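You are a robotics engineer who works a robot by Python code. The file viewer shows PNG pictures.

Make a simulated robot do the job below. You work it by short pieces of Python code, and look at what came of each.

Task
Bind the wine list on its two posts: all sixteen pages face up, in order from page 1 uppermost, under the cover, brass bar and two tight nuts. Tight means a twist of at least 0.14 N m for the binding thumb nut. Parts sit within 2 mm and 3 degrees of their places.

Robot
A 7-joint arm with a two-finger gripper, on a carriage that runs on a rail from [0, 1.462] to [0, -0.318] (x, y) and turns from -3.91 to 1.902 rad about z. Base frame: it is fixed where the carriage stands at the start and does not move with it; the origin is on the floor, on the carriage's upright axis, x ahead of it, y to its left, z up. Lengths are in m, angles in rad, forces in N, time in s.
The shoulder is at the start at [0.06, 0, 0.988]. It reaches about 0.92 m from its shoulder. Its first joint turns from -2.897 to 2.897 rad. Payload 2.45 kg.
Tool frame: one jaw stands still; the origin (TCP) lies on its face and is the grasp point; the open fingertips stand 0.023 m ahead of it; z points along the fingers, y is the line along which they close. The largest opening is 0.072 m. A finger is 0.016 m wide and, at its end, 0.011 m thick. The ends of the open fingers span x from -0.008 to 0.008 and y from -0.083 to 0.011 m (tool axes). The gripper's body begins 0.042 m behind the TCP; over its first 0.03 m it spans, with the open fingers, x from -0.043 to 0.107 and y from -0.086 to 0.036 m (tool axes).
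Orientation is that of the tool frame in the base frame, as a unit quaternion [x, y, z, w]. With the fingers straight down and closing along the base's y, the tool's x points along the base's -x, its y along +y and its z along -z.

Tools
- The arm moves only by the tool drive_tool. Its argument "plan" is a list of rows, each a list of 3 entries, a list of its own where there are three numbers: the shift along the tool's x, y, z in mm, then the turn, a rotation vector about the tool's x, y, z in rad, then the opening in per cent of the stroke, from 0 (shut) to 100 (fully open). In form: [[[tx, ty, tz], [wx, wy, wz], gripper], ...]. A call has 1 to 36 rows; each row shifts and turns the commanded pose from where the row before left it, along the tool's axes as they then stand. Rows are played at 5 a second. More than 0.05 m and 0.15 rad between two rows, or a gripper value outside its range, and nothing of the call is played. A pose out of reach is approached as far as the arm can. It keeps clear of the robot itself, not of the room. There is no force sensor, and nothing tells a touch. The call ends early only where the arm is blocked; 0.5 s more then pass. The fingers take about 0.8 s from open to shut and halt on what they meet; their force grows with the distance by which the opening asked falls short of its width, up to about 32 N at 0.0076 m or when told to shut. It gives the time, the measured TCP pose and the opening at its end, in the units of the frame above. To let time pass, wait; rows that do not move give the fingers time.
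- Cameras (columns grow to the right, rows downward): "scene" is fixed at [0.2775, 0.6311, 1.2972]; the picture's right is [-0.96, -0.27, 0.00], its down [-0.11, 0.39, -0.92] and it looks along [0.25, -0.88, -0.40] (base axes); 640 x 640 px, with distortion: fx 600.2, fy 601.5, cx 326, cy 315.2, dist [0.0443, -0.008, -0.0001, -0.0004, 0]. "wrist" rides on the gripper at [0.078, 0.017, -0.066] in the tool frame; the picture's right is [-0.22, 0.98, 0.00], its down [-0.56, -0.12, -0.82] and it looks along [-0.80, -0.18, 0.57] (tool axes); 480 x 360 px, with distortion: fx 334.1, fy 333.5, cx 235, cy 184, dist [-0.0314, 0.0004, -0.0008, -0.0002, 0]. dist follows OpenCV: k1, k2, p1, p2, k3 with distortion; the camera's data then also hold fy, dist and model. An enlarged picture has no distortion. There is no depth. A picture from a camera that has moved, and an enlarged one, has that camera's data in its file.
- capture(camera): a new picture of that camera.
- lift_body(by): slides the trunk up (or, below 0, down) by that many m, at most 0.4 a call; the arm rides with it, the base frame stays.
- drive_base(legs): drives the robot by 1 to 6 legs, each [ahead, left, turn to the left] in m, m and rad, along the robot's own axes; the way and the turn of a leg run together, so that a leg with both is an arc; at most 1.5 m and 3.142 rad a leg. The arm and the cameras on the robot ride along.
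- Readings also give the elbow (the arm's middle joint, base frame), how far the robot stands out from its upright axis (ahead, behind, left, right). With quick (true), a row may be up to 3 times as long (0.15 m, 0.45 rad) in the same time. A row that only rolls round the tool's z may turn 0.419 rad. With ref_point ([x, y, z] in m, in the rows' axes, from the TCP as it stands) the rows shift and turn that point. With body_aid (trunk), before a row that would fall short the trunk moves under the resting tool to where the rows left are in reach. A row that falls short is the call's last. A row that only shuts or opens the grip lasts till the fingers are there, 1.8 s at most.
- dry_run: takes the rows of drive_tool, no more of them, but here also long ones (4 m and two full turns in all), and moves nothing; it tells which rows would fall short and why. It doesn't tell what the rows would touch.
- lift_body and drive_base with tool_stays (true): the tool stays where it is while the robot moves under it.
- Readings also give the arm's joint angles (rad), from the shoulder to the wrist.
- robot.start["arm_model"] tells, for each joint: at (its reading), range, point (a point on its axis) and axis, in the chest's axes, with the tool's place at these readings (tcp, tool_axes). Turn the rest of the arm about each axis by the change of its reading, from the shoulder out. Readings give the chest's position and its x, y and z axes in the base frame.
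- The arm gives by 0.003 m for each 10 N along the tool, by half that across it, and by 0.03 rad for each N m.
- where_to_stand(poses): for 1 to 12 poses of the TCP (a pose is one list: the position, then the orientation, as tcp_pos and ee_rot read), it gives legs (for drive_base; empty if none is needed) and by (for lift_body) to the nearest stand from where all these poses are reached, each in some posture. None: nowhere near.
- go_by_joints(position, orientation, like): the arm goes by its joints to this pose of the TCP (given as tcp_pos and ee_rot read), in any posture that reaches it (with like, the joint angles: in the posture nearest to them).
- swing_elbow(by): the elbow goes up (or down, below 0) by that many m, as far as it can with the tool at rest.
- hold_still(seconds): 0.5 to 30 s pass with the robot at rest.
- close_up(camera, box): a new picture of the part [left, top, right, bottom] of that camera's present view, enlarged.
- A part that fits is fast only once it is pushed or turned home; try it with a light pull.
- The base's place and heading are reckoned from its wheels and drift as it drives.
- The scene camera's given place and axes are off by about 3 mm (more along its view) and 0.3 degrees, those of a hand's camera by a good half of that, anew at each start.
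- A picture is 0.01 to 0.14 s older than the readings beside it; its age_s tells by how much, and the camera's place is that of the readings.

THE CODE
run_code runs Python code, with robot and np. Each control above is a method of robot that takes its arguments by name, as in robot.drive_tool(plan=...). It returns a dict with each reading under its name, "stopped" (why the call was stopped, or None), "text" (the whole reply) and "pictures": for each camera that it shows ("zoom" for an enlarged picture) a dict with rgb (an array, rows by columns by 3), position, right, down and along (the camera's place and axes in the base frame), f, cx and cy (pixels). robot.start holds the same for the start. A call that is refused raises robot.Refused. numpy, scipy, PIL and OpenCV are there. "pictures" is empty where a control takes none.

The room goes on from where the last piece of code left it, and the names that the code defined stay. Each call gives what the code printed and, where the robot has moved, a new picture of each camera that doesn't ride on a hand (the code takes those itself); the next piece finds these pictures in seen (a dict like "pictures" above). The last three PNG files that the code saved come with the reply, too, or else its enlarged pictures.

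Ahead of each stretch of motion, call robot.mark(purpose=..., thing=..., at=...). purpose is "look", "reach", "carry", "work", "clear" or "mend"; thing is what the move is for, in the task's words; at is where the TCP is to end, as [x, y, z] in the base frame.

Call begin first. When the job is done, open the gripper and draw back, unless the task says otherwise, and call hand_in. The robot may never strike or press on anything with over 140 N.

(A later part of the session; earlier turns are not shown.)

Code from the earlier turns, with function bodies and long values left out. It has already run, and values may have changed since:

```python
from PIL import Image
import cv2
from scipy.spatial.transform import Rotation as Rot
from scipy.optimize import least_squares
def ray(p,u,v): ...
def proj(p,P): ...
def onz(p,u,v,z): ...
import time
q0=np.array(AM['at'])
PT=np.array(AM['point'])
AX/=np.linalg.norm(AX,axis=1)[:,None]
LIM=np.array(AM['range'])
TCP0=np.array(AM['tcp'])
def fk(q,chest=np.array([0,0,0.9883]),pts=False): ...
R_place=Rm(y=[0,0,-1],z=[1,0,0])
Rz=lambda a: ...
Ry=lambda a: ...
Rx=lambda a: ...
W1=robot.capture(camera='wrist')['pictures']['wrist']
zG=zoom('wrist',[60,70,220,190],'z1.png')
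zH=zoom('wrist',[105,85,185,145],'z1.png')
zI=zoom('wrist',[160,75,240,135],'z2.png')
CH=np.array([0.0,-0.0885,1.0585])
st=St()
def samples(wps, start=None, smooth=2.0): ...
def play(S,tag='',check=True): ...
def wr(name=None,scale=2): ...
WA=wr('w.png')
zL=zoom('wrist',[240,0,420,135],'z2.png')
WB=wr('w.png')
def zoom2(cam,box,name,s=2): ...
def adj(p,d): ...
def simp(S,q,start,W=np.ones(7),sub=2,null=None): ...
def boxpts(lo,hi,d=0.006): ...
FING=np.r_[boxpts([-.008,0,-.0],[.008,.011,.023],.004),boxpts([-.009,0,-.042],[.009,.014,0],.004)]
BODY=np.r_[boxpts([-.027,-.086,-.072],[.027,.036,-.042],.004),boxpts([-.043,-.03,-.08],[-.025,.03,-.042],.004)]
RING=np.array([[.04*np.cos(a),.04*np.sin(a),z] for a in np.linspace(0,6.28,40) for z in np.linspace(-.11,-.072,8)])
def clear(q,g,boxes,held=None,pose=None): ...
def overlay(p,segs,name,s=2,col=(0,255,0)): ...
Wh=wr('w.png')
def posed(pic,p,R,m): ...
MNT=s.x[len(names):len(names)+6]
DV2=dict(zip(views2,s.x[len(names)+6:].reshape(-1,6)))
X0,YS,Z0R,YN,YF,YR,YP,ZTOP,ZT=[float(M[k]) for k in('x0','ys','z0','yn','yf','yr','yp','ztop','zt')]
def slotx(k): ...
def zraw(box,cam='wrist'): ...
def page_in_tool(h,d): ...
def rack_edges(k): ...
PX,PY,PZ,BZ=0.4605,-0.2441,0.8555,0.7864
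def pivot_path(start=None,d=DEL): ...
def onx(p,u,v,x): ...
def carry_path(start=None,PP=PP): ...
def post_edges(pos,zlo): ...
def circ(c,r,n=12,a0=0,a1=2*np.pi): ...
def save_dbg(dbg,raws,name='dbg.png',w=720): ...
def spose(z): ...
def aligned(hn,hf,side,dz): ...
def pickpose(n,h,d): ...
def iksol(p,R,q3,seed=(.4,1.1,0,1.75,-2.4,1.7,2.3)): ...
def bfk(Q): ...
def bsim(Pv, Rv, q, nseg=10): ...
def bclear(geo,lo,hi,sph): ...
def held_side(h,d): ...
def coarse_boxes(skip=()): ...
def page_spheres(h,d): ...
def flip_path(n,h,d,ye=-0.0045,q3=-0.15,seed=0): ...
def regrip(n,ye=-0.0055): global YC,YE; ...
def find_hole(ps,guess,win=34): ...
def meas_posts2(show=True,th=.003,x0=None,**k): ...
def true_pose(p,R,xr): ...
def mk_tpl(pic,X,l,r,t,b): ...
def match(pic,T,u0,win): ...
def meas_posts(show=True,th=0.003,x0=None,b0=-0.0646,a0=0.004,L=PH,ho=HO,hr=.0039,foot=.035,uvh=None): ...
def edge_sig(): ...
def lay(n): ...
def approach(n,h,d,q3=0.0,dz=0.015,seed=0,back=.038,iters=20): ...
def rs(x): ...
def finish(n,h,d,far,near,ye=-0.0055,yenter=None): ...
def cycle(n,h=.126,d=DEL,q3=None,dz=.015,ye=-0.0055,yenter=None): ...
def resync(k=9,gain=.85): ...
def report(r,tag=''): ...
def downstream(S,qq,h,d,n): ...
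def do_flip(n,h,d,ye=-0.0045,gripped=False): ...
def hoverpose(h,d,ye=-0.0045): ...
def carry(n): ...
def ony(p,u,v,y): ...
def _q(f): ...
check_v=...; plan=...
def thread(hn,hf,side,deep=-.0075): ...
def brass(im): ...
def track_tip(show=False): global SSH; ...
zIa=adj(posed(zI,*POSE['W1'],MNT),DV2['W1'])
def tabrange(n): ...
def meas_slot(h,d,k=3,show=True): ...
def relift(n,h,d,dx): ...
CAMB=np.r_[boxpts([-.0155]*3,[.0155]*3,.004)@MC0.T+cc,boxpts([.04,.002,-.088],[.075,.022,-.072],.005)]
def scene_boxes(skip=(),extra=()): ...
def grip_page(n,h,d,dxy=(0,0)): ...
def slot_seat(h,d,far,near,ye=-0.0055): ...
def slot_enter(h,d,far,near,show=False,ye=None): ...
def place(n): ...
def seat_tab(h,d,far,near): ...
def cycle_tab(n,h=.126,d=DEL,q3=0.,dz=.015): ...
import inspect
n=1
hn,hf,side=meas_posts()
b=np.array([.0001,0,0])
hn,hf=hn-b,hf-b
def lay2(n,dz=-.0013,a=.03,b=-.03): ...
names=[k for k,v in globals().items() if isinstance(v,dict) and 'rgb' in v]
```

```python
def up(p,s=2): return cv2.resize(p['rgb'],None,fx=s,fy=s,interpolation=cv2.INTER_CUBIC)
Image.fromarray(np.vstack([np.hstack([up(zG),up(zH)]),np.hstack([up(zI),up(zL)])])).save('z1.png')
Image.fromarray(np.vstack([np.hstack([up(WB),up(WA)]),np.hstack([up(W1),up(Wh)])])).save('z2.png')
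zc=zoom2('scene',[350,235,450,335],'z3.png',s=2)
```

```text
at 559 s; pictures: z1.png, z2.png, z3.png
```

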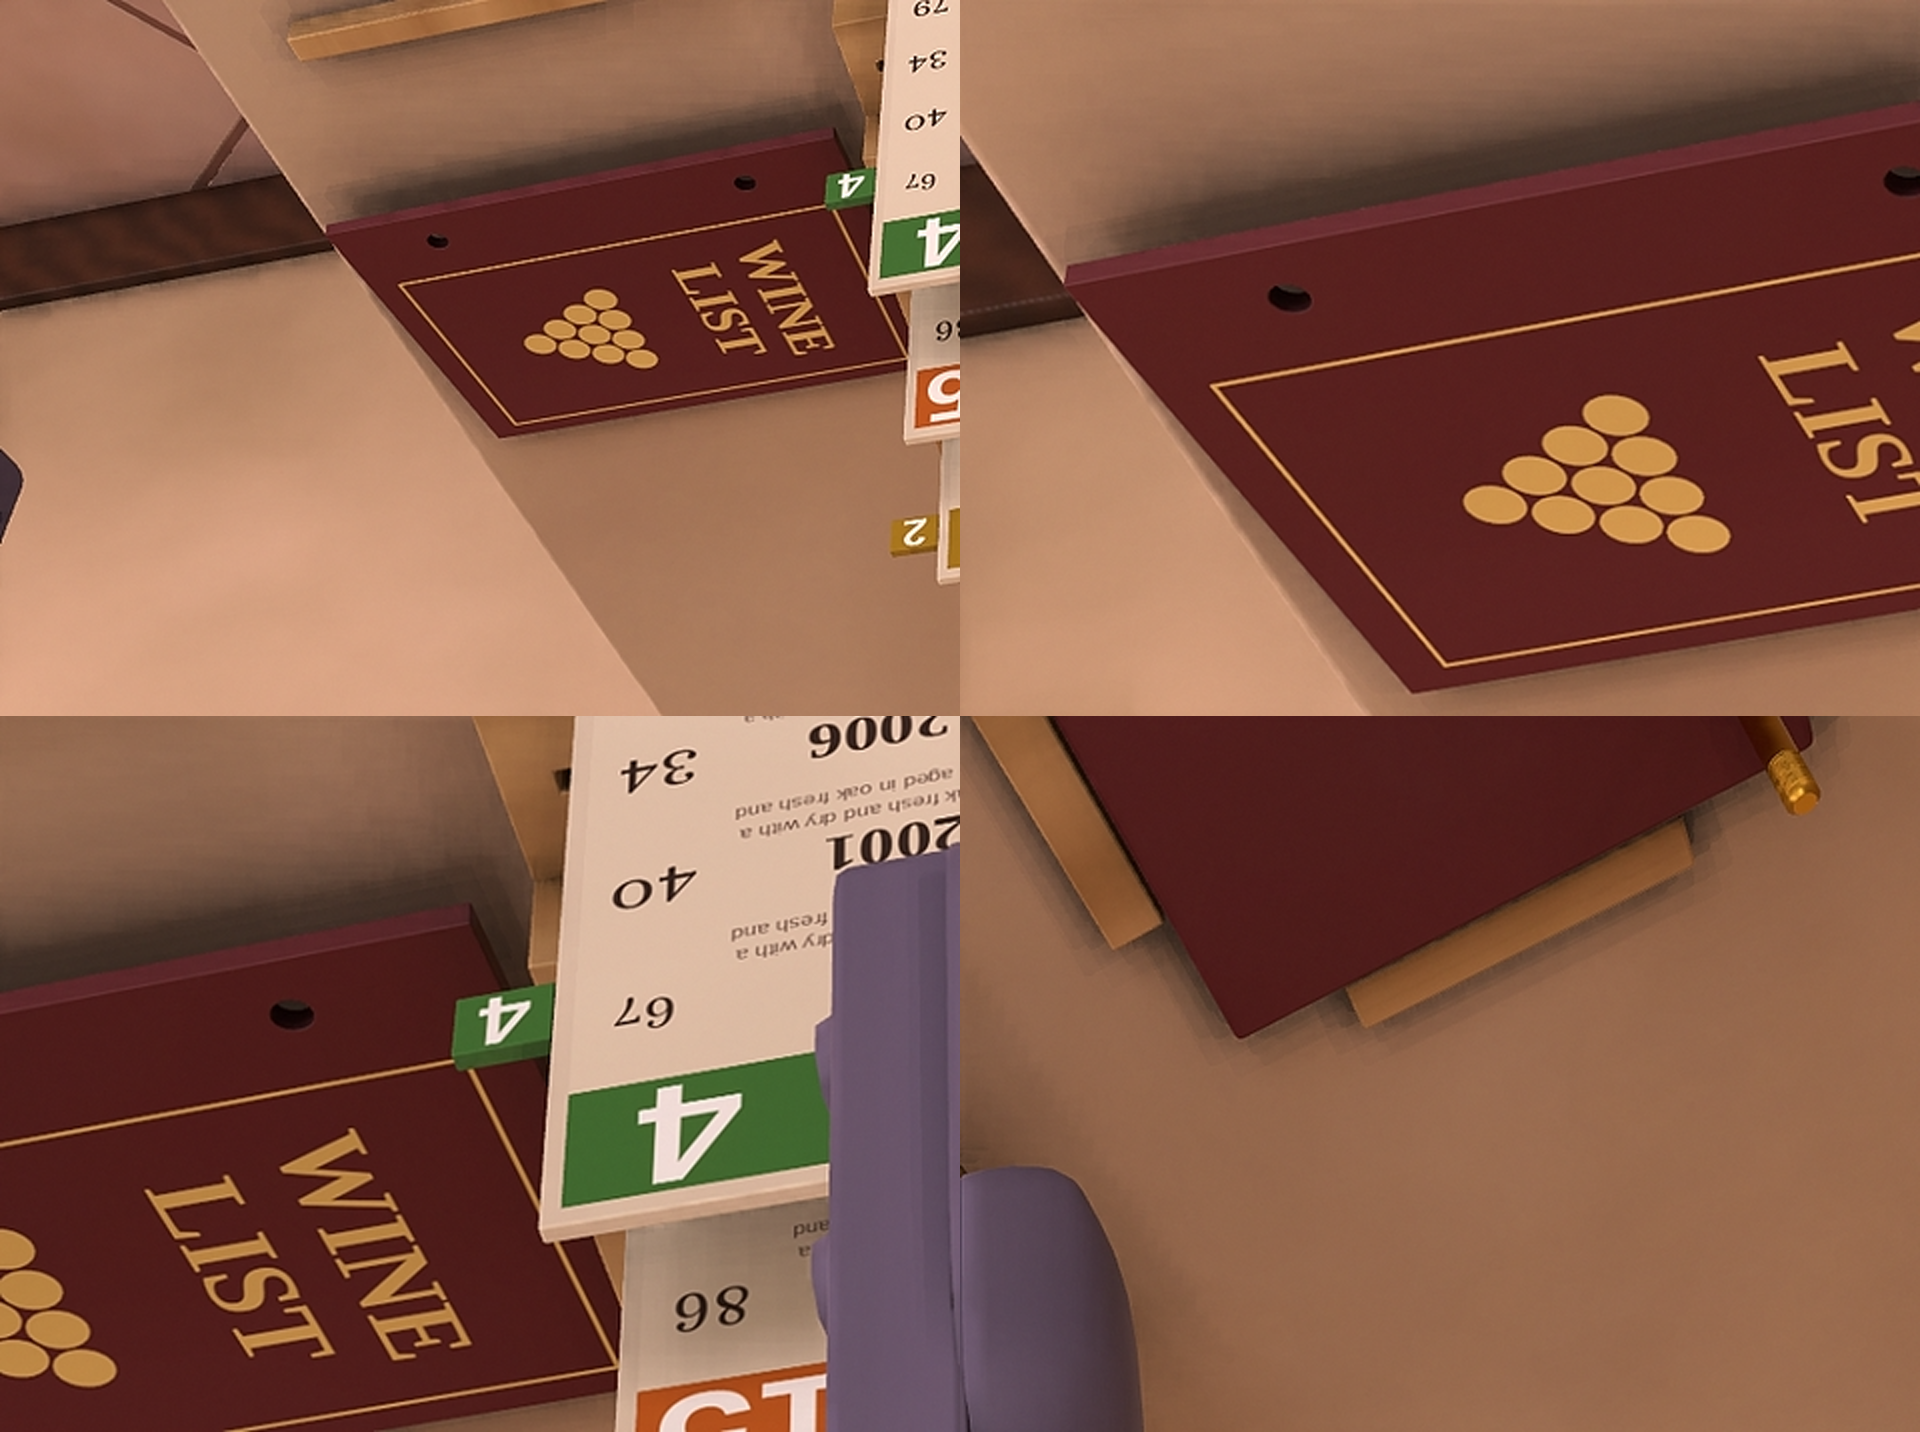

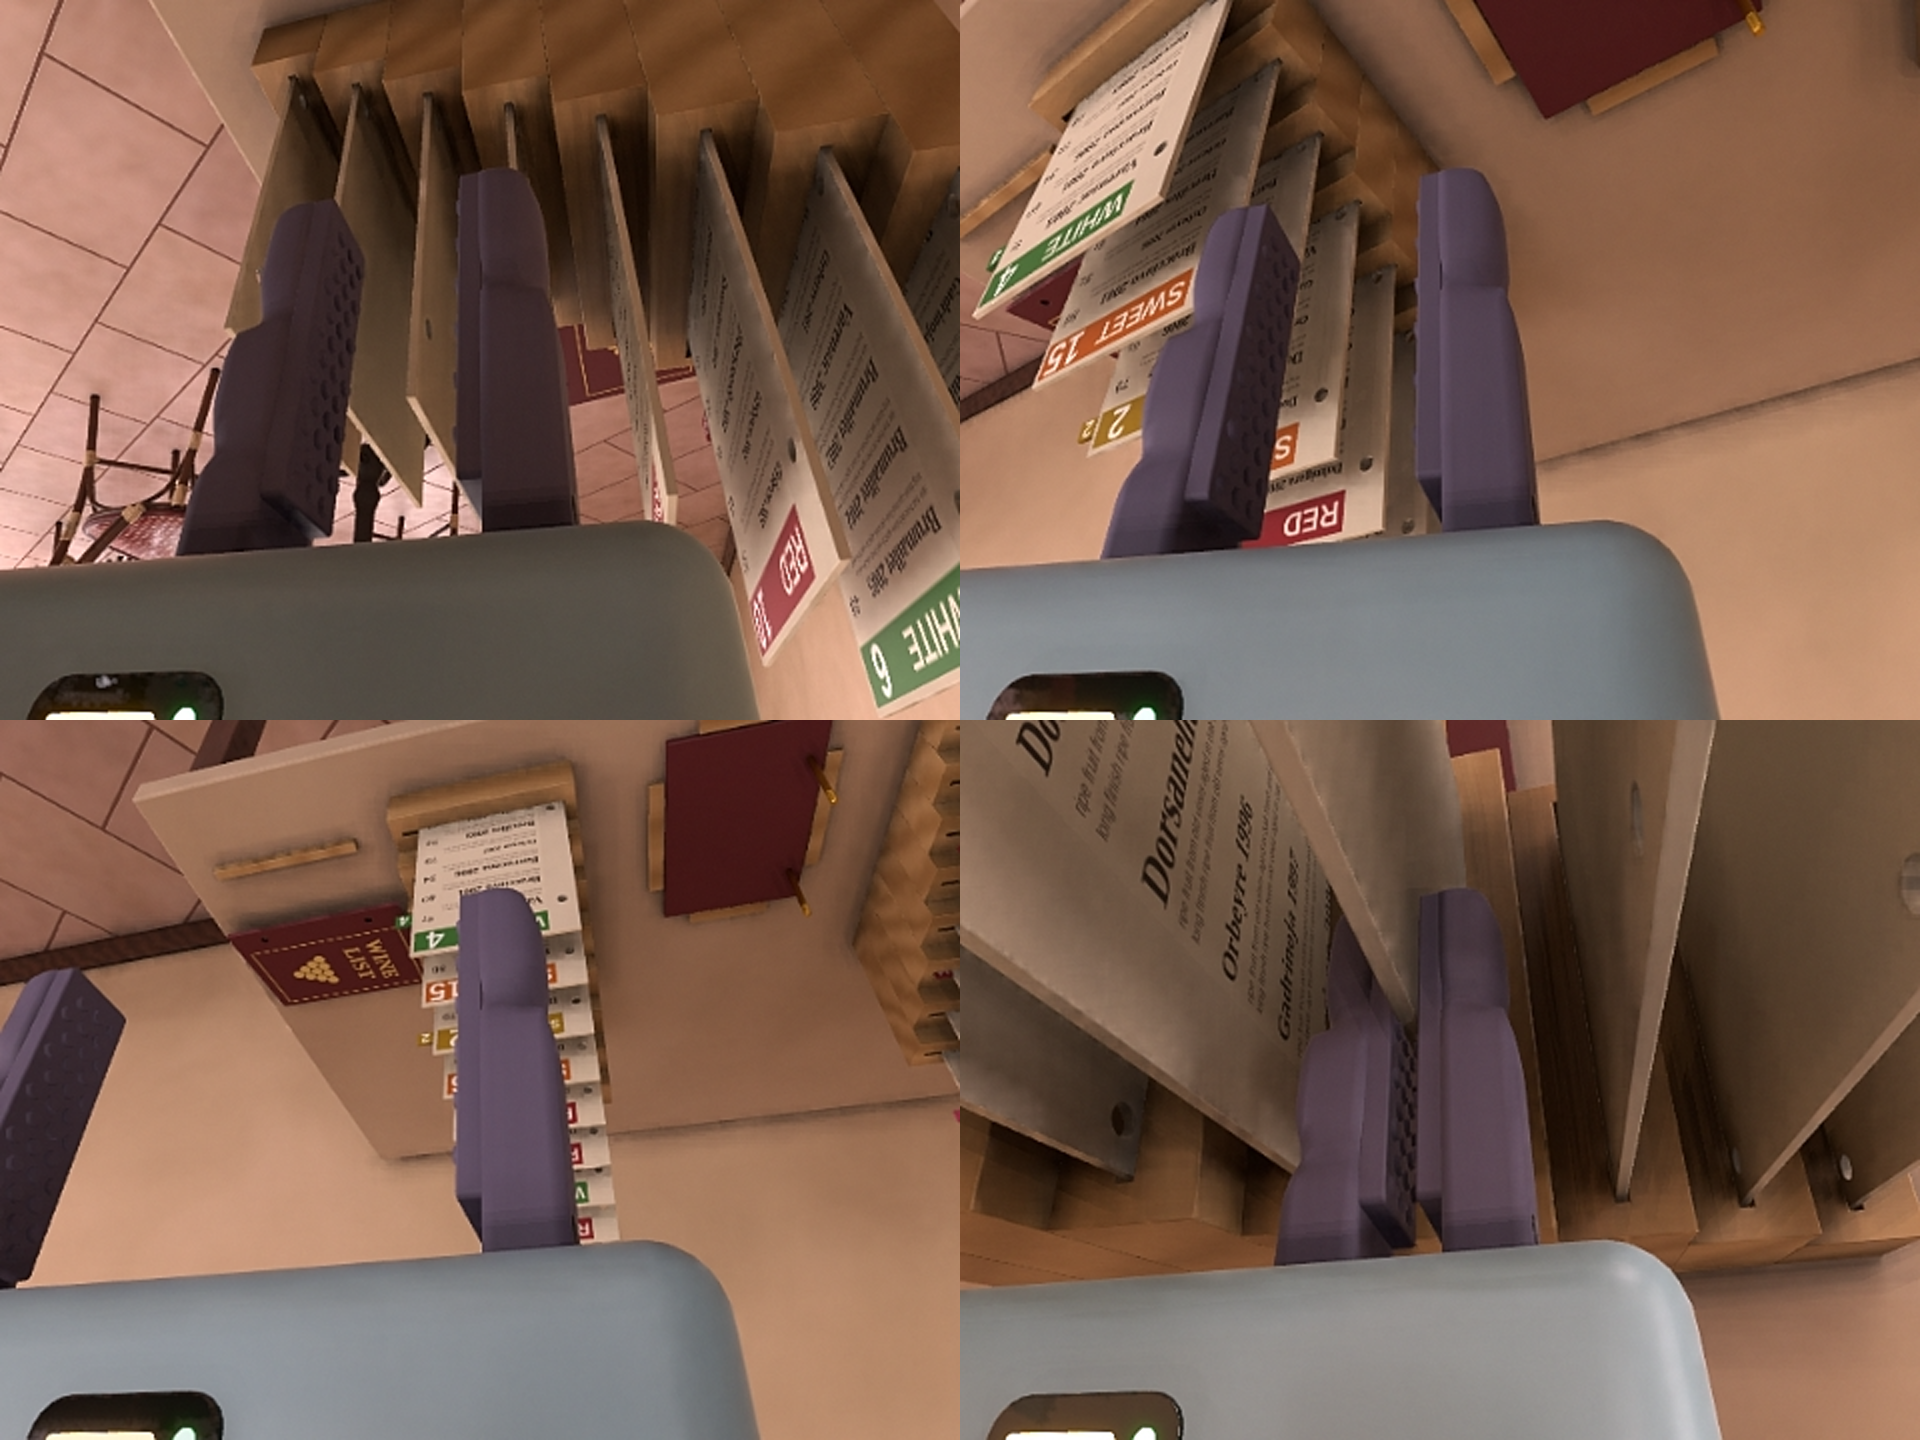

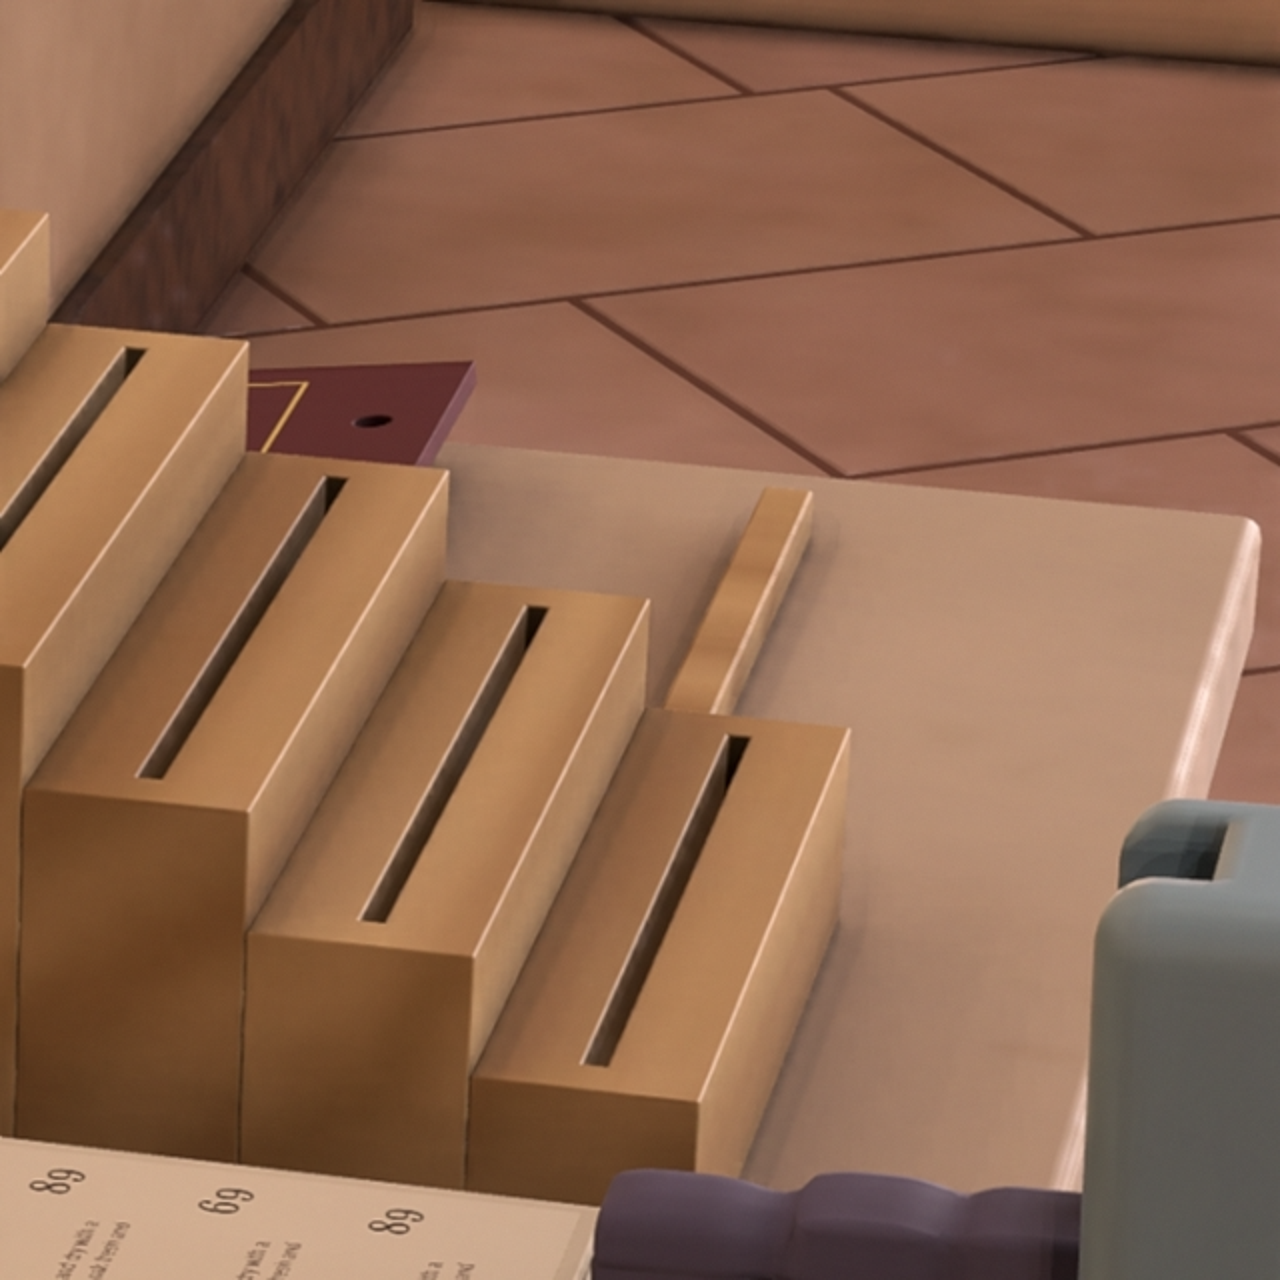

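```python
print({k:np.round(v*1000,1) for k,v in DV2.items()})
dI=np.array(zIa['position'])-np.array(zI['position']);print(dI)
def same(z,za,ref):
    Ra=np.array([za['right'],za['down'],za['along']]).T;R0_=np.array([ref['right'],ref['down'],ref['along']]).T
    q=dict(z);q['position']=np.array(za['position']);C=Ra@R0_.T
    for k in('right','down','along'):q[k]=C@np.array(z[k])
    return q
gG,gH,gI=[same(z,zIa,zI) for z in(zG,zH,zI)];gS=adj(zc,DV2['S'])
hp=lambda u,v:((u+.5)/2-.5,(v+.5)/2-.5)
obs=[(gG,'c0',hp(327,233)),(gG,'c1',hp(834,135)),(gG,'c2',hp(500,437)),(gG,'h0',hp(437,241)),(gG,'h1',hp(744,183)),
(gH,'c0',hp(106,284)),(gH,'b0',hp(108,266)),(gH,'c2',hp(454,692)),(gH,'h0',hp(329,297)),(gH,'h1',hp(945,181)),
(gI,'c1',hp(469,206)),(gI,'b1',hp(470,188)),(gI,'h1',hp(291,298)),(gS,'c0',(473,362)),(gS,'b0',(476,378)),(gS,'h0',(372,421))]
def cover_pts(x):
    o=x[:3];R=Rot.from_rotvec(x[3:6]).as_matrix();L,W,t,ho=x[6:10]
    f=lambda a,b,c:o+R@np.array([b,a,c])   # a along hole edge from the foot, b inward, c up from underside
    return dict(c0=f(0,0,t),b0=f(0,0,0),c1=f(L,0,t),b1=f(L,0,0),c2=f(0,W,t),b2=f(0,W,0),h0=f(L/2-.06,ho,t),h1=f(L/2+.06,ho,t),b3=f(L,W,0))
def rs(x):
    P=cover_pts(x);r=[proj(p,P[k])[0]-uv for p,k,uv in obs]
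    o_,d_=ray(gS,250,367);e=P['c2']-P['c0'];nn=np.cross(d_,e);nn/=np.linalg.norm(nn)
    return np.r_[np.concatenate(r),(P['c0']-o_)@nn*3000,(P['b2'][2]-ZT)*1000,(P['b3'][2]-P['b2'][2])*3000]
so=least_squares(rs,[.525,-.83,.797,0,.14,0,.195,.135,.004,.013]);XC=so.x;print(XC.round(4),so.fun.round(1))
print({k:v.round(4) for k,v in cover_pts(XC).items()})
print('table end',onz(gS,470,444,ZT),onz(gS,1240,517,ZT),onz(gH,*hp(0,130),ZT),onz(gH,*hp(410,715),ZT),onz(gG,*hp(165,0),ZT))
print('strip',[onz(gS,u,v,z).round(4) for u,v in((763,488),(812,491)) for z in(.7895,.7925)],[onz(gG,*hp(u,v),z).round(4) for u,v,z in((288,38,ZT),(292,47,.7915),(300,60,.7915))])
```

```text
{'A': array([ 0.4, -0.1,  0.1, -0.7, -4.3,  0.1]), 'B': array([-0.2,  1.2,  0.9,  0.7, -2.2,  1. ]), 'C': array([-0.2, -0.6, -0.1,  1.1, -0.9, -0.4]), 'G': array([ 0.1,  0.3, -0.2, -0.8, -1.1,  0.8]), 'H': array([-0.3, -0.7, -0.7, -2. , -0.7,  3. ]), 'W0': array([ 0.7,  0.1,  0.3, -0.3, -1.2,  0.2]), 'W1': array([ 0. ,  0.4, -0.1,  0.5,  0. ,  0.4]), 'S': array([ 0.6,  7.3,  0.4, -4.1,  2.5, -1. ])}
[0.0003 0.0017 0.0019]
[ 0.5278 -0.8316  0.798  -0.0003  0.1286  0.0126  0.1952  0.1346  0.0038  0.0139] [-0.5  1.3 -0.5  0.7 -0.4  0.6  0.8  0.3  0.7 -0.2 -0.3  1.5  0.1  2.4 -0.7  0.5  1.1  1.1  0.5 -0.2 -0.4 -0.5 -0.7  0.3  0.7 -0.1  1.4 -0.6 -0.1  1.3  1.1
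  0.9 -1.6  0.2  0.3]
{'c0': array([ 0.5283, -0.8316,  0.8017]), 'b0': array([ 0.5278, -0.8316,  0.798 ]), 'c1': array([ 0.5258, -0.6364,  0.8018]), 'b1': array([ 0.5253, -0.6364,  0.7981]), 'c2': array([ 0.6618, -0.8299,  0.7845]), 'b2': array([ 0.6613, -0.8299,  0.7807]), 'h0': array([ 0.5416, -0.7938,  0.8   ]), 'h1': array([ 0.5401, -0.6738,  0.8   ]), 'b3': array([ 0.6588, -0.6347,  0.7808])}
table end [ 0.5301 -0.8418  0.7805] [ 0.3742 -0.8414  0.7805] [ 0.5065 -0.8453  0.7805] [ 0.6704 -0.8447  0.7805] [ 0.4377 -0.845   0.7805]
strip [array([ 0.465 , -0.8062,  0.7895]), array([ 0.4639, -0.7977,  0.7925]), array([ 0.4555, -0.8072,  0.7895]), array([ 0.4544, -0.7987,  0.7925])] [array([ 0.4607, -0.8127,  0.7805]), array([ 0.4573, -0.8065,  0.7915]), array([ 0.4627, -0.8066,  0.7915])]
at 559 s; pictures: none, as the robot has not moved
```

```python
print(PT.round(4),AX.round(3),LIM.round(2),TCP0.round(4),q0.round(2))
p_,R_,P_,A_=fk(np.zeros(7),np.zeros(3),True);print(P_.round(4),A_.round(2),p_.round(4),R_.round(2))
print(FING.min(0),FING.max(0),BODY.min(0),BODY.max(0),CAMB.min(0),CAMB.max(0),RING.min(0),RING.max(0))
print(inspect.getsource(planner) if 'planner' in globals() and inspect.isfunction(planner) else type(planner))
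print(plan.__closure__[0].cell_contents)
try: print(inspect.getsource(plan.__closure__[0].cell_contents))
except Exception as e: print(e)
```

```text
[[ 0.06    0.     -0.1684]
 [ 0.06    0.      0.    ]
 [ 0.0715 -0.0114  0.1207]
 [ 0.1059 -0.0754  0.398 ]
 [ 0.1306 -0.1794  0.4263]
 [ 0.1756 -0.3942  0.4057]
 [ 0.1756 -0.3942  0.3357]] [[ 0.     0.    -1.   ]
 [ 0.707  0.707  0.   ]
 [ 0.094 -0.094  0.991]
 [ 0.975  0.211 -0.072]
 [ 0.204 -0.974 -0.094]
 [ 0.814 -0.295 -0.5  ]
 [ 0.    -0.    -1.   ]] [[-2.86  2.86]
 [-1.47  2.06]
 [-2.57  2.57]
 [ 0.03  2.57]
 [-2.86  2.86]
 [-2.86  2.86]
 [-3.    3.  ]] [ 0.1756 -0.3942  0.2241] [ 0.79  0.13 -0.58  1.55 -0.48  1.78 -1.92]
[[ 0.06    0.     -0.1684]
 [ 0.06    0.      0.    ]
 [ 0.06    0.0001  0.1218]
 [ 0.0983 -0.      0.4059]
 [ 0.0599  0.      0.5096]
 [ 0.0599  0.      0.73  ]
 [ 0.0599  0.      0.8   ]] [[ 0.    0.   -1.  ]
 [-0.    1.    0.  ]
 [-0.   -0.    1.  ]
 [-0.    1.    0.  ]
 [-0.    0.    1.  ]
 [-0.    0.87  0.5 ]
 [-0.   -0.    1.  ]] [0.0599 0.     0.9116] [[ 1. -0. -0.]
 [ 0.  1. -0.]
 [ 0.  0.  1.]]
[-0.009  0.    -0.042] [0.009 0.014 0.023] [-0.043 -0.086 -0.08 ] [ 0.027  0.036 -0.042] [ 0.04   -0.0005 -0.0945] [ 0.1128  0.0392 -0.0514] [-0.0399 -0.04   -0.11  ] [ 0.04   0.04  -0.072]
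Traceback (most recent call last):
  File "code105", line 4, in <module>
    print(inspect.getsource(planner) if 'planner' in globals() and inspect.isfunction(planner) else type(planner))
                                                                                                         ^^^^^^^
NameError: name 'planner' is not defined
at 559 s; pictures: none, as the robot has not moved
```

```python
zg=zoom2('scene',[385,280,505,400],'z1.png',s=2);gg=spose(zg)
def boxsegs(lo,hi,p,R,col=(0,255,0)):
    c=[np.array([a,b,d]) for a in(lo[0],hi[0]) for b in(lo[1],hi[1]) for d in(lo[2],hi[2])];out=[]
    for i in range(8):
        for j in range(i+1,8):
            if (c[i]!=c[j]).sum()==1: out.append((p+R@c[i],p+R@c[j],col))
    return out
pt=st.p+[.0015,0,-.0014]
overlay(gg,boxsegs([-.027,-.086,-.072],[.027,.036,-.042],pt,st.R)+boxsegs([-.008,0,-.042],[.008,.011,.023],pt,st.R,(255,255,0))+boxsegs([-.043,-.02,-.072],[-.043001,.036,-.042],pt,st.R,(255,0,0)),'z2.png',s=1)
```

```text
at 559 s; pictures: z1.png, z2.png
```

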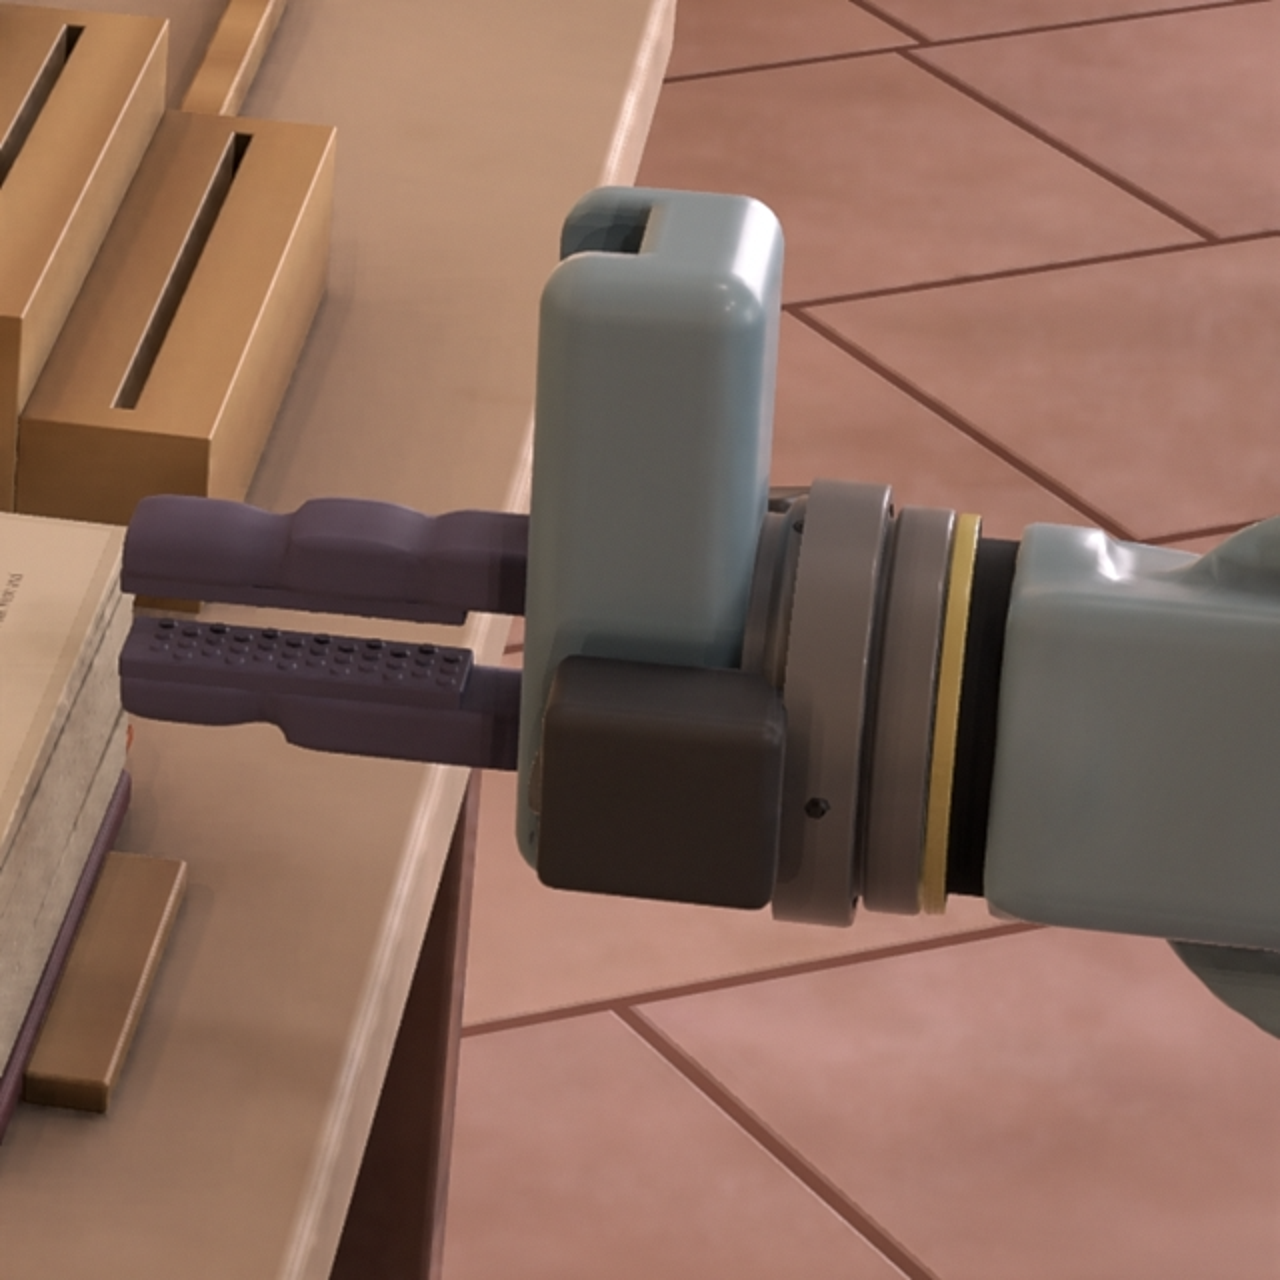

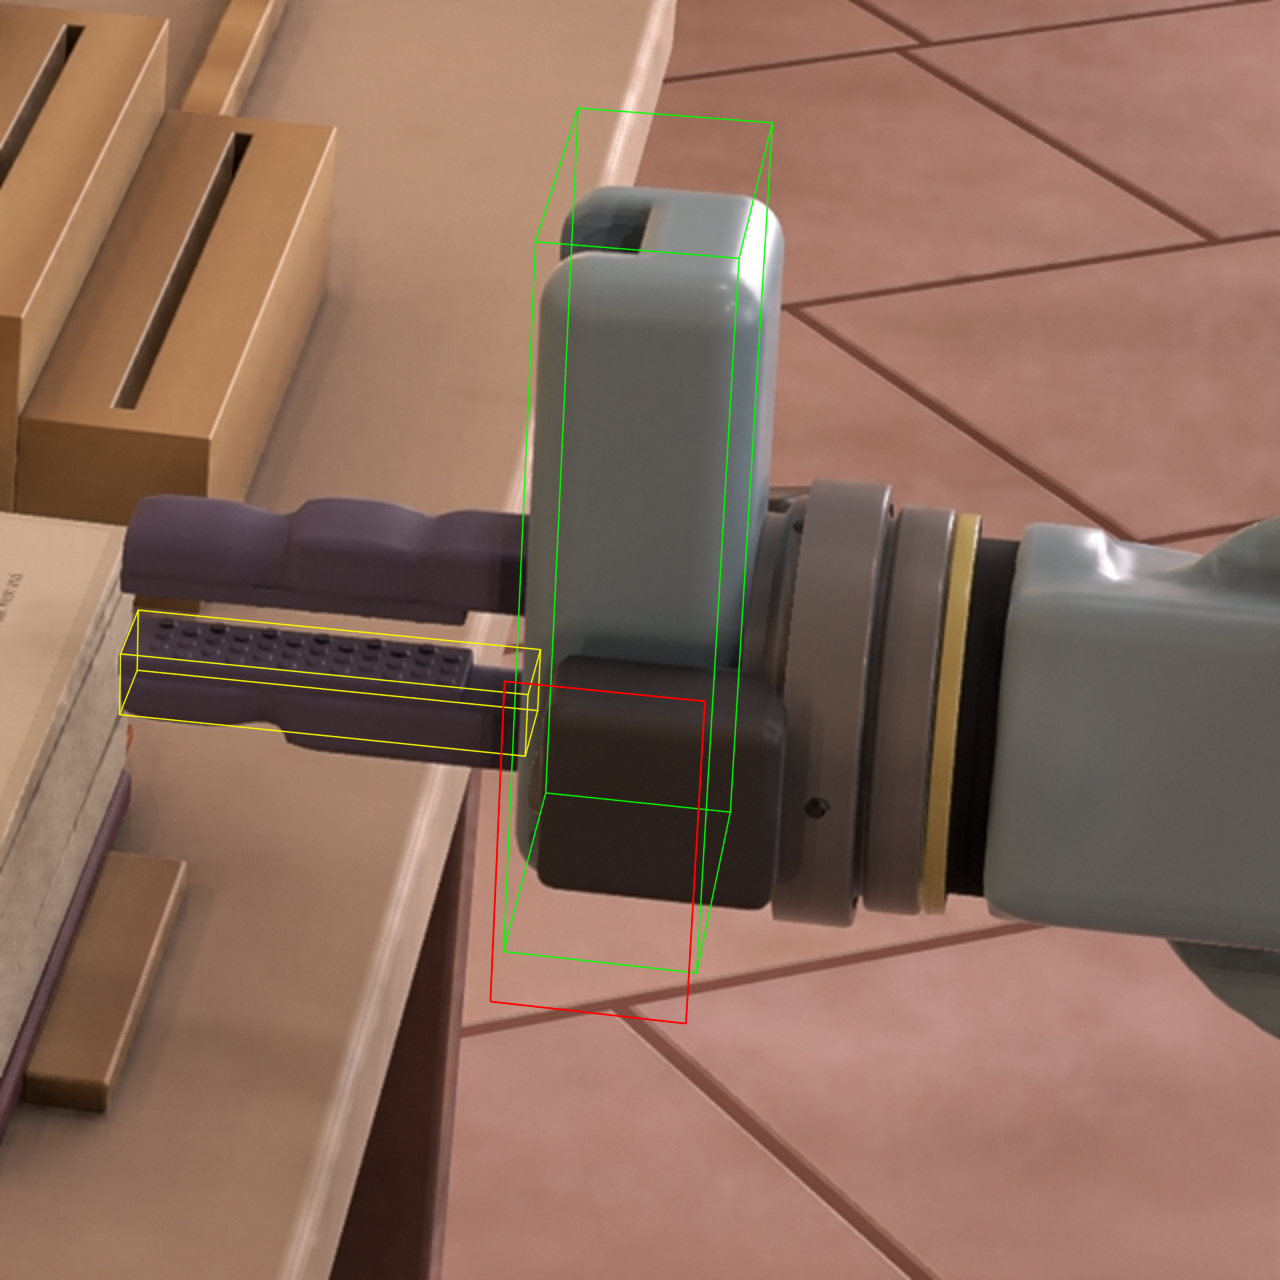

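```python
PHI=np.radians(54);OV=.021;CL,CW,CT,CHO=.195,.135,.004,.014
def Rcorner(az,beta,roll=0.):  # az: heading of tool z from +x; beta nose-down; roll about tool z
    return Rz(az)@Ry(beta)@R_place@Rz(roll)
CA=np.array([-np.sin(PHI),0,np.cos(PHI)]);CB=np.array([np.cos(PHI),0,np.sin(PHI)]);CO=np.array([0,0,.023-OV])
HELD_C=np.array([CO+a*CA+b*CB+[0,-c,0] for a in np.linspace(0,CL,14) for b in np.linspace(0,CW,10) for c in (0,CT)])
BODY_old=BODY.copy()
def bp(lo,hi,n=5): return np.array([[a,b,c] for a in np.linspace(lo[0],hi[0],n) for b in np.linspace(lo[1],hi[1],n*2) for c in np.linspace(lo[2],hi[2],n)])
BODY=np.r_[bp([-.018,-.084,-.078],[.018,.030,-.042]),bp([-.043,-.019,-.086],[-.018,.019,-.048],3)]
Pc=cover_pts(XC);corner=Pc['b0'];Rcov=Rot.from_rotvec(XC[3:6]).as_matrix()
az=np.pi/2-PHI+XC[5];beta=np.radians(14)
for roll in(.075,-.075):print(roll,Rcorner(az,beta,roll)[:,0].round(3),Rcorner(az,beta,roll)[:,0]@Rcov[:,2])
```

```text
0.075 [ 0.582 -0.81  -0.073] 0.0015845578313461066
-0.075 [ 0.611 -0.788  0.073] 0.14954201453653873
at 559 s; pictures: none, as the robot has not moved
```

```python
BODY=np.r_[boxpts([-.018,-.084,-.078],[.018,.030,-.042]),boxpts([-.043,-.019,-.086],[-.018,.019,-.048])]
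FING_old=FING.copy();FING=np.r_[boxpts([-.008,0,-.004],[.008,.011,.023],.004),boxpts([-.009,0,-.042],[.009,.014,-.004])]
_sb2=scene_boxes
def scene_boxes(skip=(),extra=()):
    nm,lo,hi=_sb2(skip,list(extra)+[('strip1',([.452,-.812,ZT],[.467,-.655,.793])),('strip2',([.556,-.812,ZT],[.58,-.655,.793]))])
    lo[nm.index('table'),1]=-.844
    return nm,lo,hi
Rg=Rcorner(az,beta,.075);pgC=corner+[0,0,-.0012]-Rg@CO
hdir=np.array([np.cos(az),np.sin(az),0]);preC=pgC-.030*hdir+[0,0,.004]
CH_keep=CH.copy();DY=-.228;DZ=-.12
CH=CH_keep+[0,DY,0];s0=(st.p+[0,DY,0],st.R,st.g);qn=np.array(st.last['joint angles'])
S_a=samples([(s0[0]+[-.005,-.06,.035],Rcorner(.1,.06),20),(preC-[0,0,DZ],Rg,25)],start=s0)
qa=check_v(S_a,q=qn,start=s0,thr=.03,tag='toC')
CH=CH+[0,0,DZ];s1=(preC,Rg,25)
print({k:(round(v[0]*1000),v[1]) for k,v in clear(qa,25,scene_boxes(),None,s1[:2]).items()})
S_b=samples([(pgC,Rg,25,.01)],start=s1,smooth=1.)
qb=check_v(S_b,q=qa,start=s1,skip=('cover',),thr=.03,tag='in')
RPC=Rcorner(-PHI,0);cornerP=np.array([PX-.0011-(CL-.12)/2,PY+CHO,PZ+.013]);ppC=cornerP-RPC@CO;print(ppC)
S_c=samples([(pgC+[-.004,-.003,.05],Rcorner(az,.1,.04),0,.02),([.47,-.76,.96],Rcorner(az-.2,0),0),([.42,-.50,1.0],Rcorner(-.2,0),0),([.415,-.26,.97],Rcorner(-PHI+.1,0),0),(ppC+[0,0,.04],RPC,0),(ppC,RPC,0,.015)],start=S_b[-1])
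qc=check_v(S_c[3:],q=simp(S_c[:3],qb,S_b[-1])[-1],start=S_c[2],skip=('cover',),held=HELD_C,thr=.04,tag='carry')
print(fk(qc,CH,True)[2].round(3))
CH=CH_keep.copy()
```

```text
toC 10 rows q [ 1.25  1.42  0.39  0.7  -1.69 -1.8   0.16] lim j4 0.12 |j6|min 1.31 vmax 0.31 {'fix': (29, 'rackR0', 0)}
{'fix': (0, 'cover'), 'mov': (8, 'cover'), 'body': (17, 'table'), 'cam': (84, 'table'), 'ring': (30, 'table'), 'upper': (188, 'table'), 'elbow': (180, 'table'), 'fore': (67, 'table'), 'wrist': (38, 'table')}
in 5 rows q [ 1.21  1.4   0.38  0.75 -1.69 -1.73  0.1 ] lim j2 0.65 |j6|min 1.73 vmax 0.02 {'fix': (0, 'table', 4), 'mov': (19, 'strip2', 4), 'body': (1, 'table', 4), 'ring': (14, 'table', 4), 'wrist': (21, 'table', 4)}
[ 0.4207 -0.2285  0.8685]
carry 20 rows q [-0.37  0.87  0.46  2.37  2.59 -2.46 -0.55] lim j4 -0.27 |j6|min 1.32 vmax 0.62 {'fix': (17, 'post0', 19), 'mov': (21, 'post0', 19), 'body': (34, 'rackL0', 19), 'ring': (32, 'rackL0', 19), 'held': (-6, 'rackR6', 2), 'wrist': (33, 'table', 19)}
[[ 0.06  -0.316  0.77 ]
 [ 0.06  -0.316  0.938]
 [ 0.147 -0.283  1.017]
 [ 0.364 -0.182  1.175]
 [ 0.368 -0.133  1.076]
 [ 0.314 -0.082  0.869]
 [ 0.355 -0.138  0.869]]
at 559 s; pictures: none, as the robot has not moved
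```

```python
CH=CH_keep+[0,DY,DZ];DY2=.4665
S_c=samples([(pgC+[-.004,-.003,.05],Rcorner(az,.1,.04),0,.02),([.50,-.80,.93],Rcorner(az-.6,0),0),([ppC[0],ppC[1]-DY2,.955],RPC,0)],start=S_b[-1])
qc=check_v(S_c[2:],q=simp(S_c[:2],qb,S_b[-1])[-1],start=S_c[1],skip=('cover','strip2'),held=HELD_C,thr=.04,tag='lift')
print(fk(qc,CH,True)[2].round(3))
for t in np.linspace(0,1,6):
    CH=CH_keep+[0,DY+DY2*t,DZ];print({k:(round(v[0]*1000),v[1]) for k,v in clear(qc,4,scene_boxes(),HELD_C).items() if v[0]<.08})
s2=(np.array([ppC[0],ppC[1],.955]),RPC,0)
S_d=samples([(ppC,RPC,0),(ppC+[0,0,-.021],RPC,0),(ppC+[-.02,.027,-.021],RPC,14)],start=s2)
qd=check_v(S_d,q=qc,start=s2,thr=.04,tag='down');print(fk(qd,CH,True)[2].round(3))
CH=CH_keep.copy()
```

```text
lift 14 rows q [ 1.31  0.67  0.71  2.4   0.75 -1.77 -1.47] lim j4 0.16 |j6|min 1.14 vmax 0.27 {'body': (33, 'table', 0), 'ring': (37, 'table', 0), 'held': (17, 'rackR4', 3), 'wrist': (40, 'table', 0)}
[[ 0.06  -0.316  0.77 ]
 [ 0.06  -0.316  0.938]
 [ 0.08  -0.389  1.034]
 [ 0.155 -0.575  1.239]
 [ 0.224 -0.585  1.153]
 [ 0.314 -0.548  0.955]
 [ 0.355 -0.605  0.955]]
{}
{'held': (29, 'rackR6')}
{'held': (29, 'rackR6')}
{'held': (29, 'rackR6')}
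{'held': (29, 'rackR6')}
{}
down 6 rows q [ 1.29  1.03  0.67  2.47  0.88 -2.32 -1.27] lim j4 0.10 |j6|min 1.80 vmax 0.12 {'fix': (8, 'stack', 4), 'mov': (22, 'stack', 4), 'body': (16, 'rackL0', 4), 'ring': (28, 'table', 4), 'wrist': (21, 'table', 4)}
[[ 0.06   0.15   0.77 ]
 [ 0.06   0.15   0.938]
 [ 0.089  0.05   1.001]
 [ 0.183 -0.193  1.122]
 [ 0.237 -0.166  1.029]
 [ 0.294 -0.055  0.848]
 [ 0.335 -0.111  0.848]]
at 559 s; pictures: none, as the robot has not moved
```

```python
robot.mark(purpose='reach',thing='cover',at=[float(a) for a in pgC])
r0=dict(st.last);r=robot.drive_base(legs=[[0,DY,0]]);print(r['text'])
dy=r['robot x, y, heading'][1]-r0['robot x, y, heading'][1];print(dy)
st.p=st.p+[0,DY,0];CH=CH_keep+[0,DY,0];report(r,'drive')
assert not r['stopped']
S_a=samples([(st.p+[-.005,-.06,.035],Rcorner(.1,.06),20),(preC-[0,0,DZ]+[0,0,.004],Rg,25)])
qa=check_v(S_a,thr=.03,tag='toC');assert st.margin>.05
play(S_a,'aboveC')
time.sleep(.2);VA=dict(p=st.p.copy(),R=st.R.copy(),r=dict(st.last),full=wr('w.png'))
```

```text
time_s: 560.6
tcp_pos: [0.3903, -0.5225, 0.8483]
ee_rot: [0.512, -0.501, 0.502, -0.484]
gripper_width: 0.01
joint angles: [1.424, 1.365, 0.443, 2.456, -0.585, -1.651, -1.861]
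elbow: [0.1364, -0.7123, 1.1035]
trunk travel left (down, up): [-0.541, 0.049]
robot x, y, heading: [-0.0008, -0.3155, -0.0]
stands out: [0.415, 0.228, 1.987, 0.479]
chest position: [0.0001, -0.3147, 1.0579]
chest axes: [[1.0, 0.0, 0.0], [0.0, 1.0, 0.0002], [0.0, -0.0002, 1.0]]
-0.2262
drive t 560.6 err [-0.1  2.1 -0.5] [-0. -4.  3.] w 0.01 q [ 1.42  1.36  0.44  2.46 -0.58 -1.65 -1.86] 
toC 10 rows q [ 1.25  1.41  0.4   0.7  -1.69 -1.8   0.16] lim j4 0.12 |j6|min 1.31 vmax 0.30 {'fix': (29, 'rackR0', 0)}
aboveC t 563.3 err [1.4 1.1 0. ] [-5.  1.  6.] w 0.018 q [ 1.24  1.41  0.38  0.69 -1.67 -1.81  0.17]
at 563 s; pictures: scene, w.png
```

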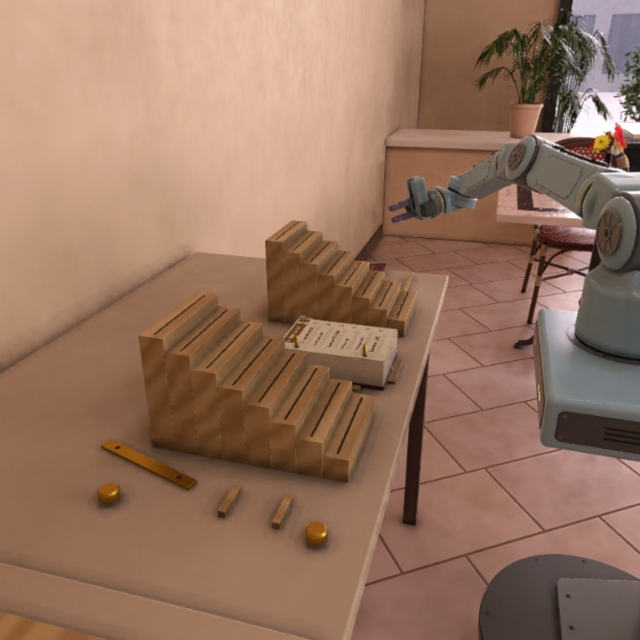

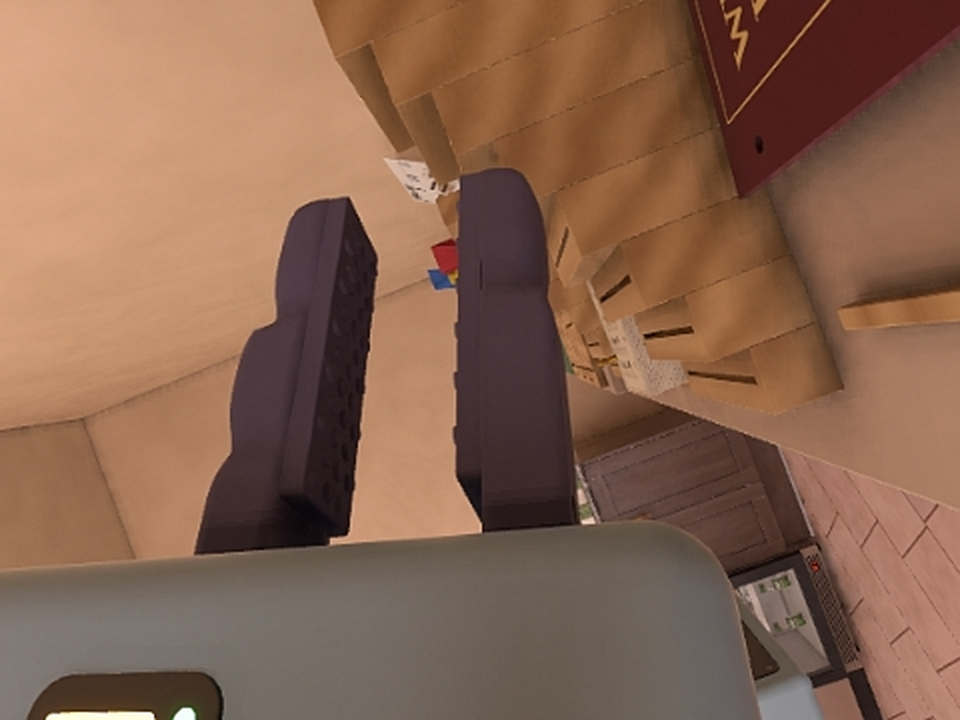

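```python
st.p=st.p+[.0005,.0015,0];CH=np.array([0,-.3147,1.0585]);st.nsync=len(st.log)
def cover_segs(P):
    c3=P['c1']+P['c2']-P['c0']
    return [(P['c0'],P['c1']),(P['b0'],P['b1']),(P['c0'],P['c2']),(P['b0'],P['b2']),(P['c1'],c3),(P['c2'],c3),(P['c0'],P['b0'])]
def rack_segs():
    o=[]
    for k in range(8):
        z=Z0R+.02*k;x=slotx(k)-.018
        o+=[([x,-.6128,ZT],[x,-.6128,z]),([x,-.6128,z],[x+.036,-.6128,z]),([x,-.6128,z],[x,-.4474,z])]
    return o
pw=posed(VA['full'],st.p,st.R,MNT);overlay(pw,cover_segs(Pc)+rack_segs(),'z1.png',s=3)
zs=adj(zraw([365,180,445,260],'scene'),DV2['S'])
overlay(zs,boxsegs([-.008,0,-.004],[.008,.011,.023],st.p,st.R)+boxsegs([-.008,-.029,-.004],[.008,-.018,.023],st.p,st.R),'z2.png',s=2)
```

```text
at 563 s; pictures: z1.png, z2.png
```

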